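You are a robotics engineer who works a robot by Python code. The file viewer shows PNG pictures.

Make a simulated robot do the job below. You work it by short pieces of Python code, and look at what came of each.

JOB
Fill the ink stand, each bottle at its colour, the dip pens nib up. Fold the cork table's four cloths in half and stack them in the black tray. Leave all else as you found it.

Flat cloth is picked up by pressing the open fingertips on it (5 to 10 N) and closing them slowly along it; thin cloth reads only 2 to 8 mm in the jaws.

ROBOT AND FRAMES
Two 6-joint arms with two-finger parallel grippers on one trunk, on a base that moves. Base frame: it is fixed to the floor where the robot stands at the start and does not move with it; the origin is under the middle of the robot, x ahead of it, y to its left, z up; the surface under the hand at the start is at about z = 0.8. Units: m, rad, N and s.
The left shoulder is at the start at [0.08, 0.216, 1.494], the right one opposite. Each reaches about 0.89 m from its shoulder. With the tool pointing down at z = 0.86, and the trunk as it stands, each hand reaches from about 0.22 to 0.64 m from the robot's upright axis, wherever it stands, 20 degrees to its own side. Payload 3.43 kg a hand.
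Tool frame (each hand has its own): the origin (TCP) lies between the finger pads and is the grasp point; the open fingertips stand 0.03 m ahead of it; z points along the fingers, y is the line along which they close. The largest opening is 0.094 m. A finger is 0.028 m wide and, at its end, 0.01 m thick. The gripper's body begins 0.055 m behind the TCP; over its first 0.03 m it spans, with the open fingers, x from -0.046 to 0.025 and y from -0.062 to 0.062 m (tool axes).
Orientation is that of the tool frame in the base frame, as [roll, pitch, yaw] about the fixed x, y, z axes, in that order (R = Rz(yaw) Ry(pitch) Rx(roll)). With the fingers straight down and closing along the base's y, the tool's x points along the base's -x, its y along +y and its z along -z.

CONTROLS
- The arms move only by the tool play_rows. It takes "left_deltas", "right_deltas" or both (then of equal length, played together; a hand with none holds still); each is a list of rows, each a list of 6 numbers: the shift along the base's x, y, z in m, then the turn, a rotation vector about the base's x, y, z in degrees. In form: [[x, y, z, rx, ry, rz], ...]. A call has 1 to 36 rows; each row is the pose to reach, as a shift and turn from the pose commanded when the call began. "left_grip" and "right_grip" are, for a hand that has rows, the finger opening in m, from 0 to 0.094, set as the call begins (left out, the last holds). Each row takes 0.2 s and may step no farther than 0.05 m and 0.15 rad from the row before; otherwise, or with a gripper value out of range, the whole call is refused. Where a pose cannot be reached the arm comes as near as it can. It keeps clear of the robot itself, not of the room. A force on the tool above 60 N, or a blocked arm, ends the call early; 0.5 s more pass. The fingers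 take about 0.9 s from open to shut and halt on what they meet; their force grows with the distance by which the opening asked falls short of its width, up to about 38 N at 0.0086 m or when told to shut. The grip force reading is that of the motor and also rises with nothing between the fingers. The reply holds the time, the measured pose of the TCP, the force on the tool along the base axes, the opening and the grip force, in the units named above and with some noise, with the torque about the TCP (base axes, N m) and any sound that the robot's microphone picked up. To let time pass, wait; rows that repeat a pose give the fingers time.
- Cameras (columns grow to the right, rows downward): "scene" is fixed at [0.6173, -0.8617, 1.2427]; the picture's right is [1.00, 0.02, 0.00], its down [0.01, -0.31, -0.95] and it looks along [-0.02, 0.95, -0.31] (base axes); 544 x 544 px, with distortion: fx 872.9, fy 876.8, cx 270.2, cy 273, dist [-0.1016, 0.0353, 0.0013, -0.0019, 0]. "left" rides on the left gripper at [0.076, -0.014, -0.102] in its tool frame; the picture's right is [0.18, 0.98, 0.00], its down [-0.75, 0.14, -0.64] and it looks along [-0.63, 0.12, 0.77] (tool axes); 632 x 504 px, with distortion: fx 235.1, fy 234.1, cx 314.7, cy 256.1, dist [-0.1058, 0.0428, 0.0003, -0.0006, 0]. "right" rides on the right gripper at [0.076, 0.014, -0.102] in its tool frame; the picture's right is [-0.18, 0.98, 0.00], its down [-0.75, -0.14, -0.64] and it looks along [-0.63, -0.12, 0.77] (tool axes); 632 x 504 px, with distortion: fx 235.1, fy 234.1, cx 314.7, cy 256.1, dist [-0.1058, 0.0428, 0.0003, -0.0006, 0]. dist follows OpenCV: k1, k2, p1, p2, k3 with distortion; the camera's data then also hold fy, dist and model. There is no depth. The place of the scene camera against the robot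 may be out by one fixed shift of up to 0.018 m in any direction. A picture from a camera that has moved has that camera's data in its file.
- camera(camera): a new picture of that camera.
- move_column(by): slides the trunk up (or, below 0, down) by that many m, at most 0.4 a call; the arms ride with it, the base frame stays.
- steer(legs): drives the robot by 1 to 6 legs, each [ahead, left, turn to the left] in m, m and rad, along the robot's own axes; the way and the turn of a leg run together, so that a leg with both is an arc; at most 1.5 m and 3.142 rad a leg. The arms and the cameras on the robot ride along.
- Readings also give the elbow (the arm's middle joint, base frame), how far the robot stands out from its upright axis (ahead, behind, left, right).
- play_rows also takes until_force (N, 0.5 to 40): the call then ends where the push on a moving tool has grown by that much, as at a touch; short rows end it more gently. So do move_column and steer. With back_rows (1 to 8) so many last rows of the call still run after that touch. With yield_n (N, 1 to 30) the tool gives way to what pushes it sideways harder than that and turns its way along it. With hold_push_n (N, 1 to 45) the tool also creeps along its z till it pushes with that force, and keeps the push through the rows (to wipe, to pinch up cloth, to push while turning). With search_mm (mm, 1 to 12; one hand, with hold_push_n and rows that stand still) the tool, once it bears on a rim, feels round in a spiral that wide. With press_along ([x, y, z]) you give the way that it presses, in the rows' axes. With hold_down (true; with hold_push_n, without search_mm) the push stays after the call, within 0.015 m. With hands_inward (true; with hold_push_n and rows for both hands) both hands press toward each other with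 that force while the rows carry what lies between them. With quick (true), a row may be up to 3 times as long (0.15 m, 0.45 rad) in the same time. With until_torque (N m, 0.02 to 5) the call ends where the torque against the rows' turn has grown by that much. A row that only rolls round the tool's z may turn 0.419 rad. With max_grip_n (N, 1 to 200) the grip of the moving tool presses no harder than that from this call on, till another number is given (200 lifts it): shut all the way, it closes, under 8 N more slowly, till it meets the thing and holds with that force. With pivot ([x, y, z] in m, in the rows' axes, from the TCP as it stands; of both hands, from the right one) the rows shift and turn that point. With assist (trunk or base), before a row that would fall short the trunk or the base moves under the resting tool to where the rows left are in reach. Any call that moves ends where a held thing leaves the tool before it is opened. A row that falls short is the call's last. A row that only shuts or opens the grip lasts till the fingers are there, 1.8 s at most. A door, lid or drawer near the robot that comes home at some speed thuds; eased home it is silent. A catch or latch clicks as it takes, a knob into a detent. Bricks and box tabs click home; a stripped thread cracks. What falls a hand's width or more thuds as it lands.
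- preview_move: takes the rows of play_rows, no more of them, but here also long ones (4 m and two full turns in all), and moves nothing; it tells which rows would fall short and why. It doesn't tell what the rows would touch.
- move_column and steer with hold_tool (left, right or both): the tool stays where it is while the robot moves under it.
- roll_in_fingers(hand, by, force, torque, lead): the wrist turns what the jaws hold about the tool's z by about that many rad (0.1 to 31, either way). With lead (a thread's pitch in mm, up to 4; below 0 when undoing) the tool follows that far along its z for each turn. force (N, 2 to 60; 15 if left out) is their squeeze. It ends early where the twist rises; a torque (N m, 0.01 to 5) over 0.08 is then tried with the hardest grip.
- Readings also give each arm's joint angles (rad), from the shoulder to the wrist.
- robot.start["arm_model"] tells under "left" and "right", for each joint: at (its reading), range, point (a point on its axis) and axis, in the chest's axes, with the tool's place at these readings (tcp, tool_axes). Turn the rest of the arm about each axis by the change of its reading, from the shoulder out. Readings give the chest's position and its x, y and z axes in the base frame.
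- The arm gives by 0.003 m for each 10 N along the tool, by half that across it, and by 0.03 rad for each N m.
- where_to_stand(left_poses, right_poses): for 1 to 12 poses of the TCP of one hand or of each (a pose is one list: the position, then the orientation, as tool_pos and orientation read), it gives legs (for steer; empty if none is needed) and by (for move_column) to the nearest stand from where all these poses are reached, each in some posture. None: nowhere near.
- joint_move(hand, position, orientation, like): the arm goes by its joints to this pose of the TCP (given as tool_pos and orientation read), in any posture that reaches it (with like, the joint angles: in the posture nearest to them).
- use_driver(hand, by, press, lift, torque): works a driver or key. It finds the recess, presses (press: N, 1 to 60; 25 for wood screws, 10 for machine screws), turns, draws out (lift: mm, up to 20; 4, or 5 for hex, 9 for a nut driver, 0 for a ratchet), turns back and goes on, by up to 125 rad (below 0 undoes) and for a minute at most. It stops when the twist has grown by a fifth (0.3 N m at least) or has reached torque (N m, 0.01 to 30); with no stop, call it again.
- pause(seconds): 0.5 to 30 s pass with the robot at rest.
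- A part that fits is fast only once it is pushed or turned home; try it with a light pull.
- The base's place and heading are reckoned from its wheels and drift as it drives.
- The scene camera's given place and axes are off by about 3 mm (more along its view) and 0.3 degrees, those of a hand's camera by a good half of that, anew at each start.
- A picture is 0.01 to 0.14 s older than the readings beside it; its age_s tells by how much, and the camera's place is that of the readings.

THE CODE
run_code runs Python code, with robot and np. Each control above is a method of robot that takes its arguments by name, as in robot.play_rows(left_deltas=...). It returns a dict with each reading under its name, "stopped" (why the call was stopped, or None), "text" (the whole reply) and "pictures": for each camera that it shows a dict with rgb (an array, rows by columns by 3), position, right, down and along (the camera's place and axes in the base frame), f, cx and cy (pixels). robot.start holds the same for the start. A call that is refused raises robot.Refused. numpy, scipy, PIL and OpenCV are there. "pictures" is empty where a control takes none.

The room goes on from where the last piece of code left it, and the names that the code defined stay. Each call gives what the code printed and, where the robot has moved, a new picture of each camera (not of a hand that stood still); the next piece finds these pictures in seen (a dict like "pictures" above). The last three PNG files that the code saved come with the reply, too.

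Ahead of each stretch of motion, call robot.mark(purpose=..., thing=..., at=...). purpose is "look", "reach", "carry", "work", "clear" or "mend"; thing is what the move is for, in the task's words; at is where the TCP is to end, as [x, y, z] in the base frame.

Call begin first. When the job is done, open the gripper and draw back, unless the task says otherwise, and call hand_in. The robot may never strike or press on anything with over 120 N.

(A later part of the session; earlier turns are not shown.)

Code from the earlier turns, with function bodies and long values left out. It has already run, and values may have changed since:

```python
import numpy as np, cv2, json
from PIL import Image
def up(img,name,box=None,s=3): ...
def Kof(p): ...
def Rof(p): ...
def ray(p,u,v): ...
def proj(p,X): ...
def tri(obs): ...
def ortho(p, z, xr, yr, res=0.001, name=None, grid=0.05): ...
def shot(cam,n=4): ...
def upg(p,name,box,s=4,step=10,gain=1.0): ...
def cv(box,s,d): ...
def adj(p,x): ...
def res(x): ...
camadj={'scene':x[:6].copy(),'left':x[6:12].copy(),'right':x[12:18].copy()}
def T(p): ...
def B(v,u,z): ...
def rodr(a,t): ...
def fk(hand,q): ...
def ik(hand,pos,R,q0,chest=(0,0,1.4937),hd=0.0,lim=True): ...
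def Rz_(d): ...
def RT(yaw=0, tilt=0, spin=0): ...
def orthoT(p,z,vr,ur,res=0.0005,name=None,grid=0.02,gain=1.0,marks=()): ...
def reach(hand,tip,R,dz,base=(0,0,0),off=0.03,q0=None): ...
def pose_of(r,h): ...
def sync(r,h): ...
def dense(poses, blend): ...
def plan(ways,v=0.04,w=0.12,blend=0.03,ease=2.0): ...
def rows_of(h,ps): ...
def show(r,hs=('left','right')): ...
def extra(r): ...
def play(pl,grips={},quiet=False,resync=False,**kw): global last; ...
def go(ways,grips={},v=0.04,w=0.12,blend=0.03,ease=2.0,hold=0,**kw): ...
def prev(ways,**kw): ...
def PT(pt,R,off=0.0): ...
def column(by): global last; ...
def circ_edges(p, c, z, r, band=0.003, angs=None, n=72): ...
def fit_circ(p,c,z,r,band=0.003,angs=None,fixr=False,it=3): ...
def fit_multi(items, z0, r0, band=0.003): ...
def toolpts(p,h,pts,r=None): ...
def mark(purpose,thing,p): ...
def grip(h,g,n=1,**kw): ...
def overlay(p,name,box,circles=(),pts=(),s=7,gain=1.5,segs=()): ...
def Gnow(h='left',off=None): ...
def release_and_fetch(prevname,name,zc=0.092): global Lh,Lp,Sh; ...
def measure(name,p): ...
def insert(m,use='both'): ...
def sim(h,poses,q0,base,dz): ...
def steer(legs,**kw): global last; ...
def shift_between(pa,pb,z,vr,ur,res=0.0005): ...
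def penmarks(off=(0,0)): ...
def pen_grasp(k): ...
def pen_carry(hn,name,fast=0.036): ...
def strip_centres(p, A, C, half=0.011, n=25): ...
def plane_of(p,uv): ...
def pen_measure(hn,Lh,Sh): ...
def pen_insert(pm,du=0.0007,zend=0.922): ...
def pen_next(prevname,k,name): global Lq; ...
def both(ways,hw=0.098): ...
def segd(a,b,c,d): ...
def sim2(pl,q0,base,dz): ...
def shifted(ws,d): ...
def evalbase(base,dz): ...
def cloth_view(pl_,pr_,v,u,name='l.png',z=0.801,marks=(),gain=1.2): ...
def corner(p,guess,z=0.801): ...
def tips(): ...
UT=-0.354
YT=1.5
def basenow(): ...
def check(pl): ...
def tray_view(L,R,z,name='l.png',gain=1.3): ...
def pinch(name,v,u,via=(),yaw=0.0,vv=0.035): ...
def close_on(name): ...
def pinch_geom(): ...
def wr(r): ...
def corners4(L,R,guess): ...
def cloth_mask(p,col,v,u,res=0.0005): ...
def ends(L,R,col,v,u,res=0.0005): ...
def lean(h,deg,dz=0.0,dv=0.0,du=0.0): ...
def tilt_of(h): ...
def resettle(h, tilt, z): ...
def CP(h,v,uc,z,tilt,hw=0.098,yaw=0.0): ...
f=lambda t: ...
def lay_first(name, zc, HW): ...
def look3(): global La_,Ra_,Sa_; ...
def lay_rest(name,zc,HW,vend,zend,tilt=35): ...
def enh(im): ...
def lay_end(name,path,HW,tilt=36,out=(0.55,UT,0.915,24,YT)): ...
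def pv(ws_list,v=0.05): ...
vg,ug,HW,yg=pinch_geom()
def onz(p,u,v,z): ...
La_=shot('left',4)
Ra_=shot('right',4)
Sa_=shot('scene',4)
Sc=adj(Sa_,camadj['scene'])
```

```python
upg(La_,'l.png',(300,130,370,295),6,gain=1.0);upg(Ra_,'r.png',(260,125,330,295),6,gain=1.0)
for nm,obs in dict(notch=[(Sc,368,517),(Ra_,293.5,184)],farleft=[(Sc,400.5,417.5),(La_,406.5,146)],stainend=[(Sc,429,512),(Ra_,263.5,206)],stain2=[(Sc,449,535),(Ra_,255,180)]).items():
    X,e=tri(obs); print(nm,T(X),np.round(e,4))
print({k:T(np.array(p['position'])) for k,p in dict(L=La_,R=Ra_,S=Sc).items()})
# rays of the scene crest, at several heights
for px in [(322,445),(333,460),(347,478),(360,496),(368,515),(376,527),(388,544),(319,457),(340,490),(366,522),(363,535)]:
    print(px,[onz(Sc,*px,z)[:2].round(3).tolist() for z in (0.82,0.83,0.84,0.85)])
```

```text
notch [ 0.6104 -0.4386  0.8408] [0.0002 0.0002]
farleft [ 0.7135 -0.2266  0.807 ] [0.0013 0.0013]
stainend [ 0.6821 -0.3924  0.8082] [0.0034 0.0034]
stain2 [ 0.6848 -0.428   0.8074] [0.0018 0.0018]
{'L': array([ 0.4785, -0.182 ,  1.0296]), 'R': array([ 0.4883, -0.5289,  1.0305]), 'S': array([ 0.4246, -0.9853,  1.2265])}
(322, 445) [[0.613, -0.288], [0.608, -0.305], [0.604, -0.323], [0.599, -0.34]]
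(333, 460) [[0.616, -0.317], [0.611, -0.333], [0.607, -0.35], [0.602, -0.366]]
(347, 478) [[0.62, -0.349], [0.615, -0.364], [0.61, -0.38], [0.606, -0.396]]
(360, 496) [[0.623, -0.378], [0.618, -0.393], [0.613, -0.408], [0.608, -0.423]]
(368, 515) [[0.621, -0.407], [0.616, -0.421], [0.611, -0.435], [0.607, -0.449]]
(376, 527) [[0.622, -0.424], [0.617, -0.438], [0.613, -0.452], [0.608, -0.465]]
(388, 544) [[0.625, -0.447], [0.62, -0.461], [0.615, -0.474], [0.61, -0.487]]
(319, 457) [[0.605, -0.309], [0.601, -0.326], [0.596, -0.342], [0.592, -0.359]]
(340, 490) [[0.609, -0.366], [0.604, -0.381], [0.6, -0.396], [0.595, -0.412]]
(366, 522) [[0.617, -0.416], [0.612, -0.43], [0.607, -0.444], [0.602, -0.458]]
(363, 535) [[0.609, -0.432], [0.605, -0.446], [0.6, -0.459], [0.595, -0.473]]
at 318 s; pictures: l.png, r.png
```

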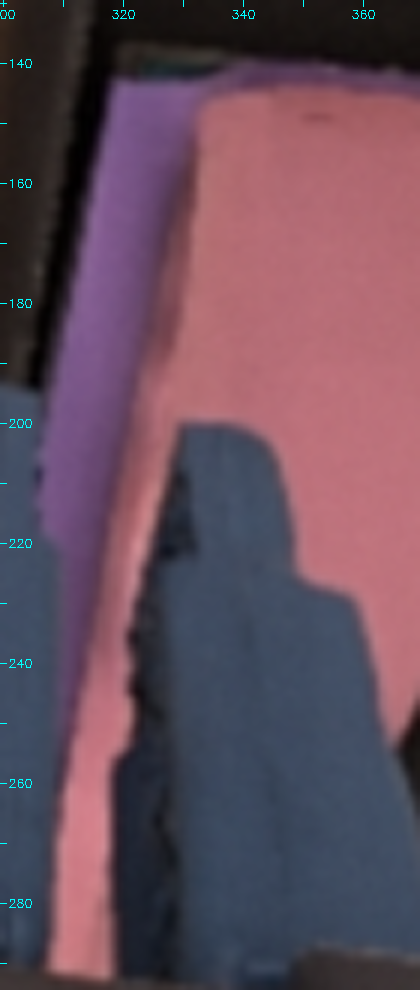

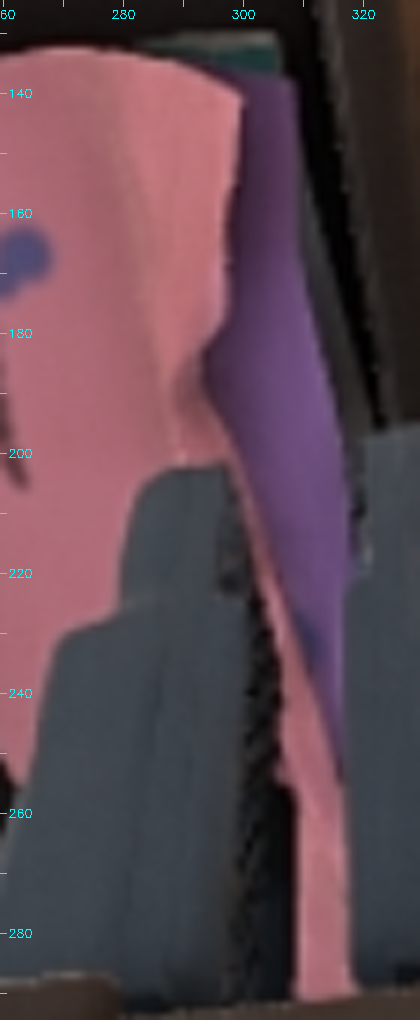

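```python
ws=both([(0.46,UT,0.965,22,YT)],hw=0.11)
pl=plan(ws,v=0.03,ease=2)
assert check(pl)
mark('clear','pink cloth',ws['left'][-1][0])
r=play(pl,{'left':0.08,'right':0.08})
Lf=shot('left',4);Rf=shot('right',4);Sf=shot('scene',4)
st=robot.start['pictures']['scene']['rgb']
Image.fromarray(np.hstack([st,Sf['rgb'].astype(np.uint8)])).resize((1632,816),Image.LANCZOS).save('s.png')
a=[orthoT(p,0.815,(0.55,0.77),(-0.52,-0.19),0.0004,gain=1.4) for p in (Lf,Rf)]
Image.fromarray(np.hstack(a)).save('l.png')
upg(Sf,'r.png',(200,180,544,544),3,gain=1.2)
```

```text
n6 d0.179 | l e0.0000 elb1.34 w-1.84..-1.56 j7 0.7 step0.10 ez1.07 | r e0.0000 elb1.60 w-1.79..-1.53 j7 2.0 step0.10 ez1.05
every row is in reach
t 319.3 stopped None
  left T [ 0.4456 -0.2437  0.9914] err [-0.4472  0.5805 -1.4155] rot [ 0.3  -0.26 -0.22] F [1.7, -0.3, -0.8] gap 0.08 gf 0.2
  right T [ 0.452  -0.4641  0.9926] err [ 0.2575  0.2524 -0.2155] rot [ 0.19 -0.28  0.1 ] F [1.1, -1.2, -0.8] gap 0.0797 gf 0.1
   | left joints allow a turn about the tool's z of: [2.269, -3.665]
   | right joints allow a turn about the tool's z of: [4.887, -0.873]
at 319 s; pictures: scene, right, left, s.png, l.png, r.png
```

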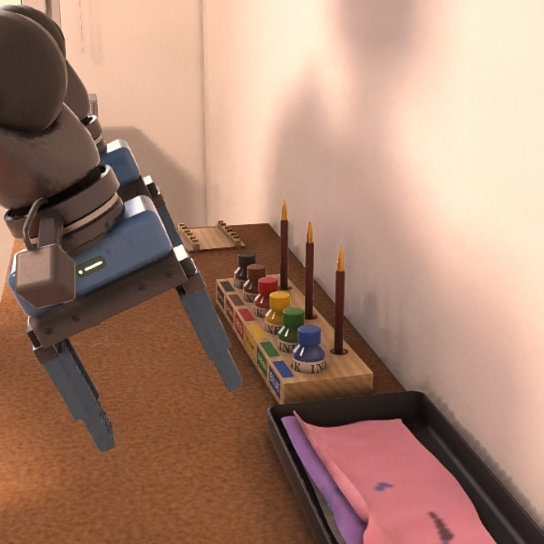

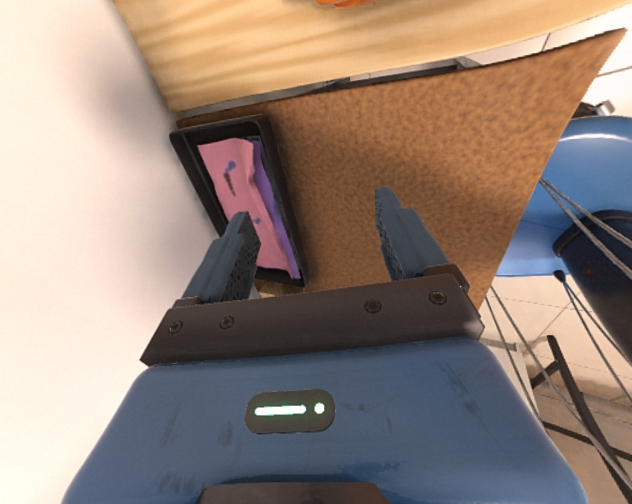

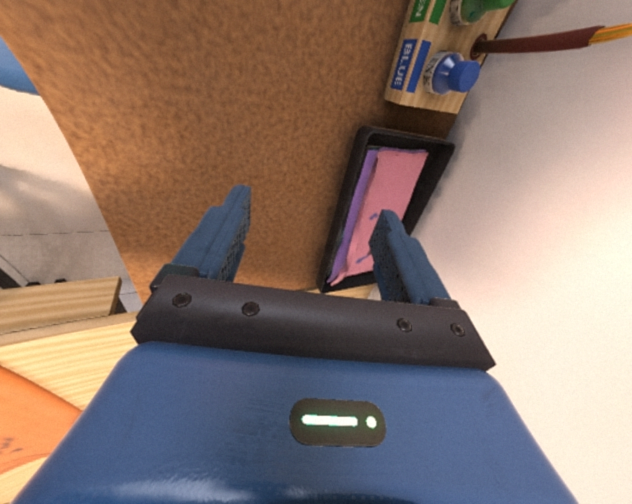

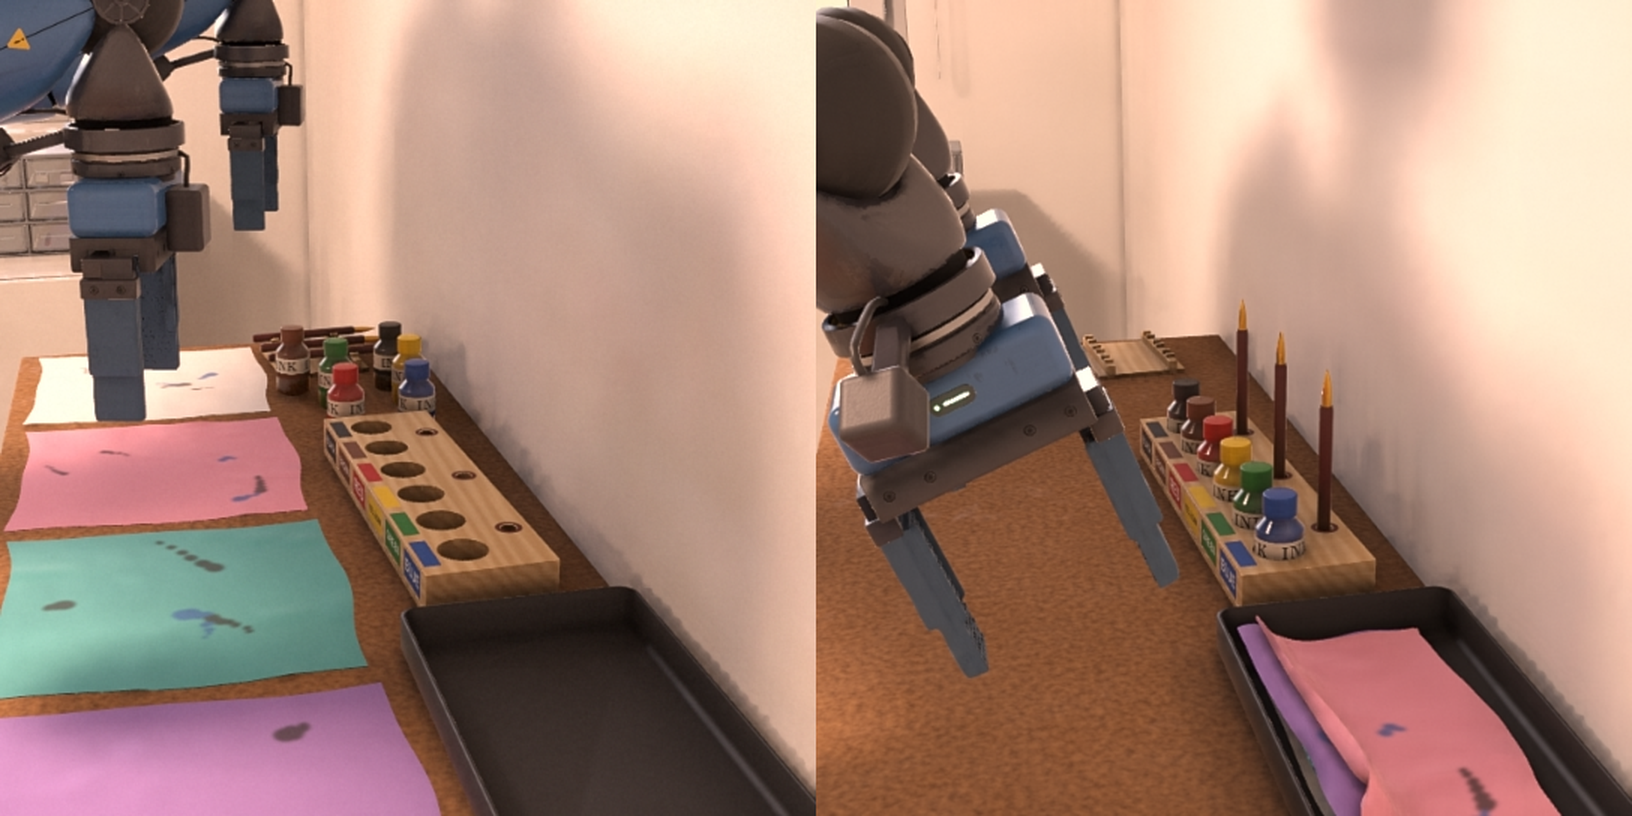

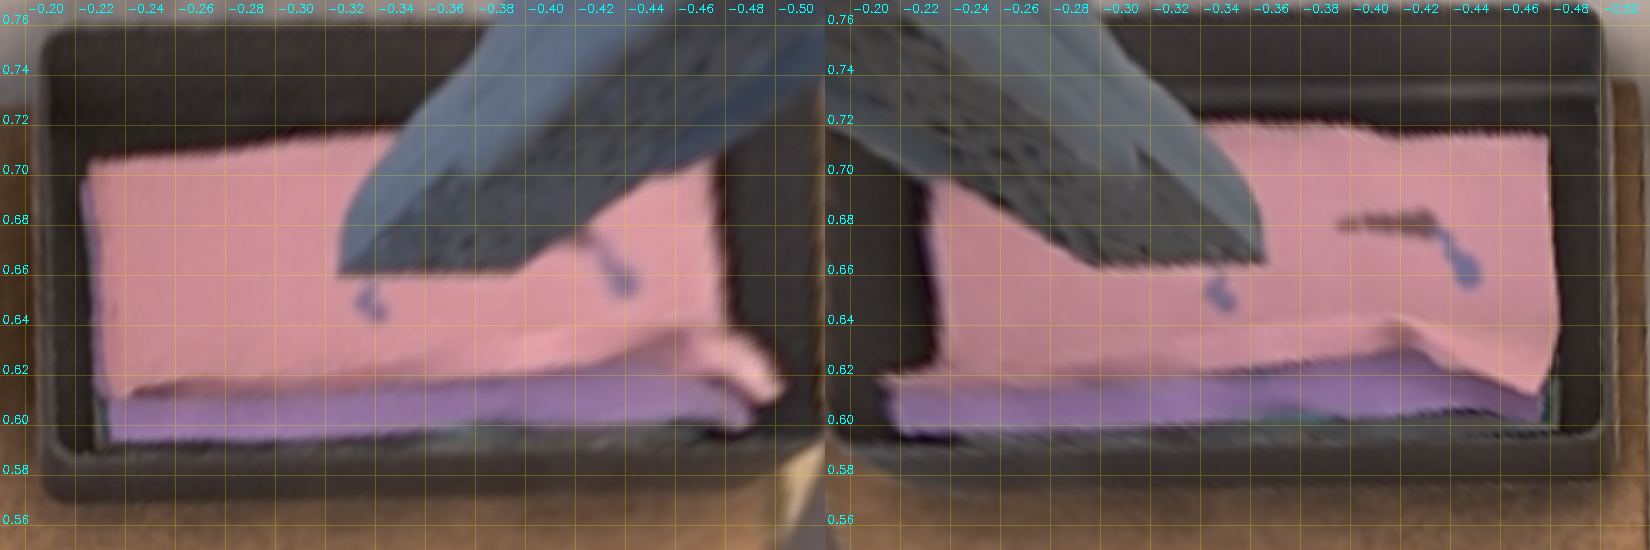

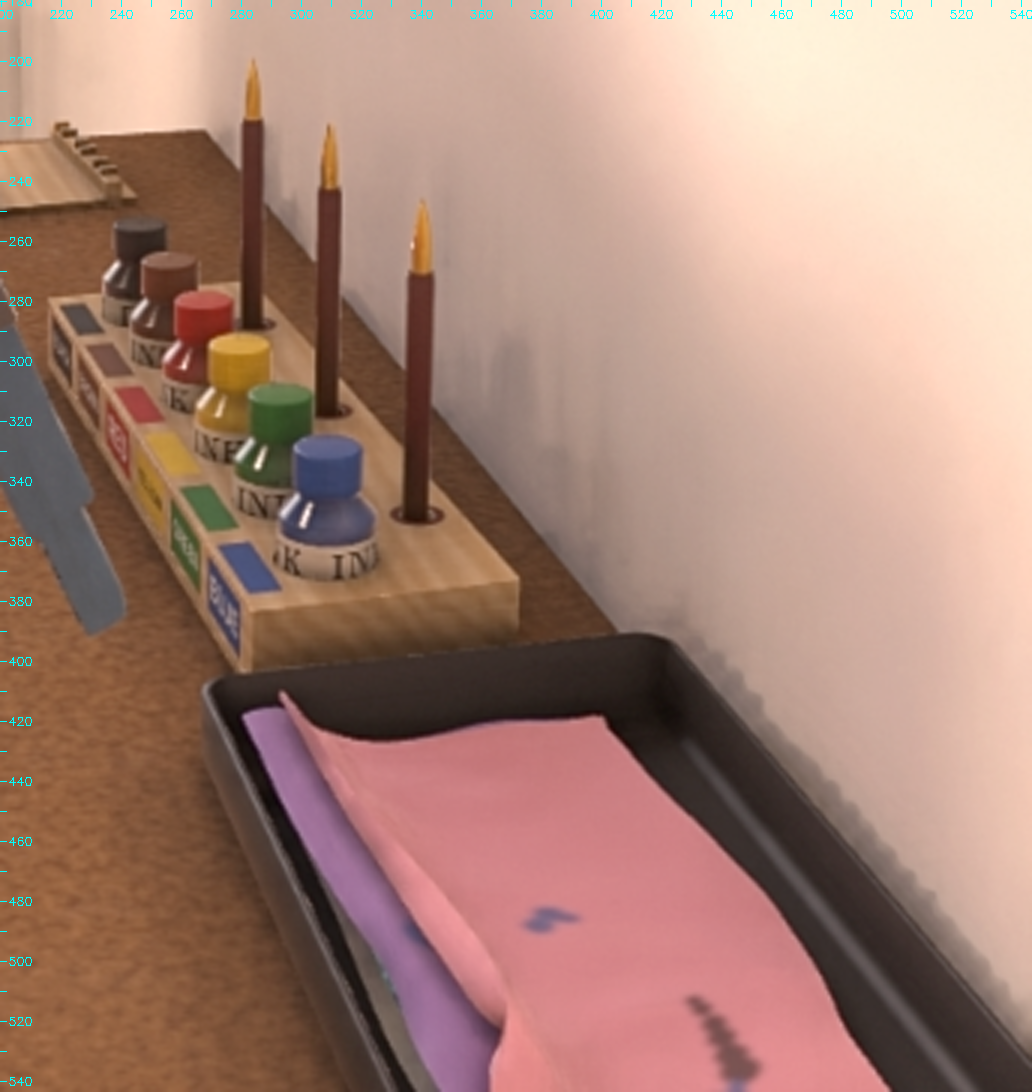

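```python
upg(Lf,'l.png',(310,120,460,300),6,gain=1.4);upg(Rf,'r.png',(165,110,315,295),6,gain=1.4)
```

```text
at 319 s; pictures: l.png, r.png
```

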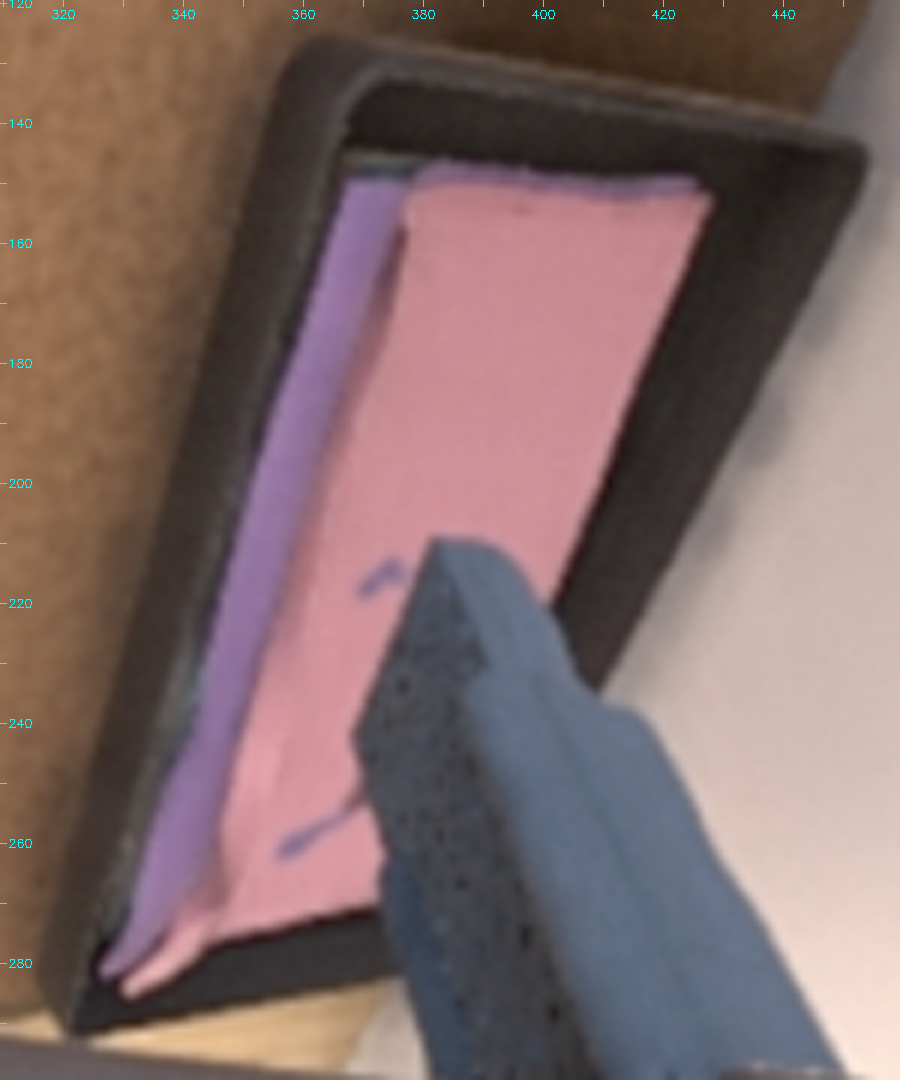

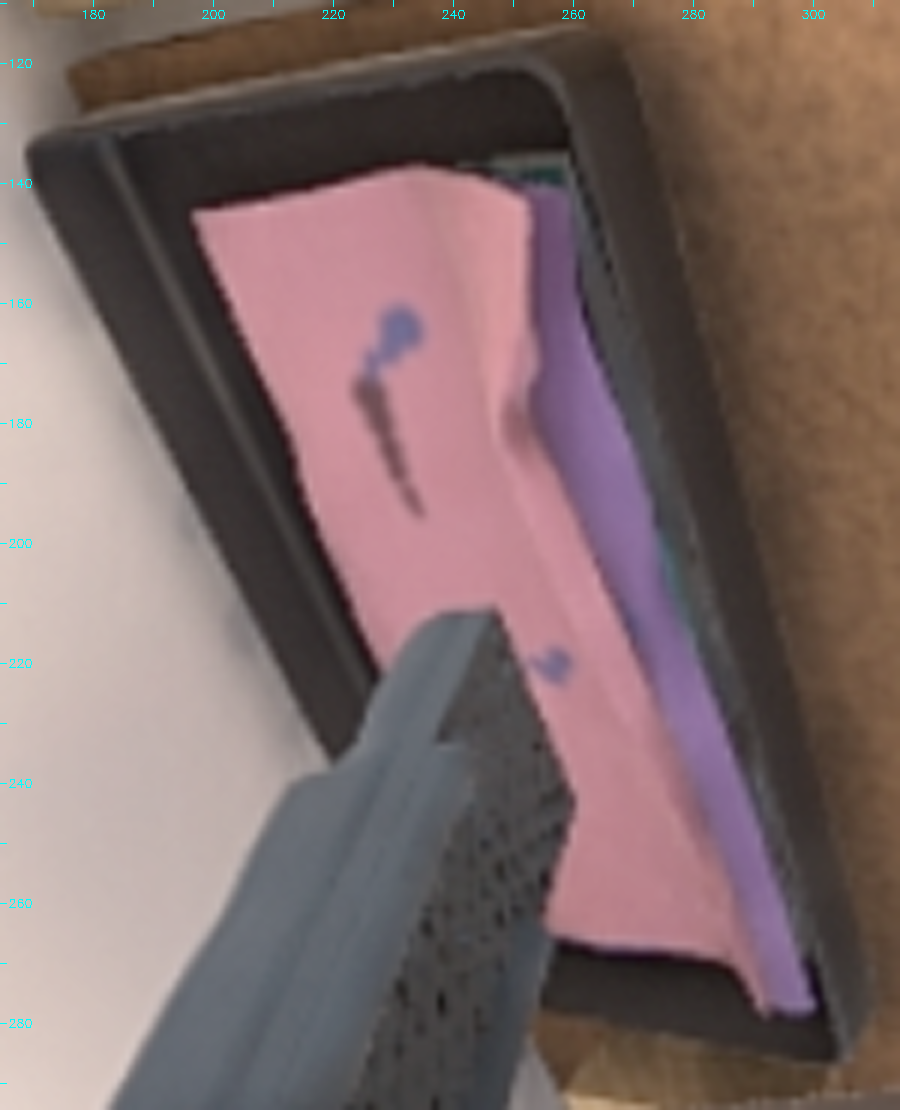

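```python
Sc=adj(Sf,camadj['scene'])
for nm,obs in dict(finL=[(Sc,293.5,410),(Rf,292,279)],finL2=[(Sc,293.5,410),(Lf,377,153)],finR=[(Lf,330.5,285),(Rf,252.5,143)],purpR=[(Lf,327,282),(Rf,259.5,141.5)],purpL=[(Lf,367,149.5),(Rf,300,278)],
                   stainM=[(Lf,373,215.5),(Rf,256.5,220),(Sc,382,486)],stainR=[(Lf,359,260),(Rf,231,164.5)],farL=[(Sc,400.5,418),(Lf,428,152)]).items():
    X,e=tri(obs); print(nm,T(X),np.round(e,4))
print('farR',onz(Rf,196.5,145,0.807))
```

```text
finL [ 0.5975 -0.2414  0.8368] [0.0025 0.0025]
finL2 [ 0.5983 -0.2332  0.8302] [0. 0.]
finR [ 0.5979 -0.4785  0.8327] [0.0004 0.0004]
purpR [ 0.5933 -0.4775  0.8247] [0. 0.]
purpL [ 0.5883 -0.2323  0.8246] [0.0023 0.0023]
stainM [ 0.6564 -0.344   0.8062] [0.0007 0.0032 0.0027]
stainR [ 0.6653 -0.445   0.8098] [0.0017 0.0017]
farL [ 0.7132 -0.2269  0.8063] [0.0009 0.0009]
farR [ 0.7248 -0.477   0.807 ]
at 319 s; pictures: none, as the robot has not moved
```

Request:
hand_in()

```text
Handed in.
```

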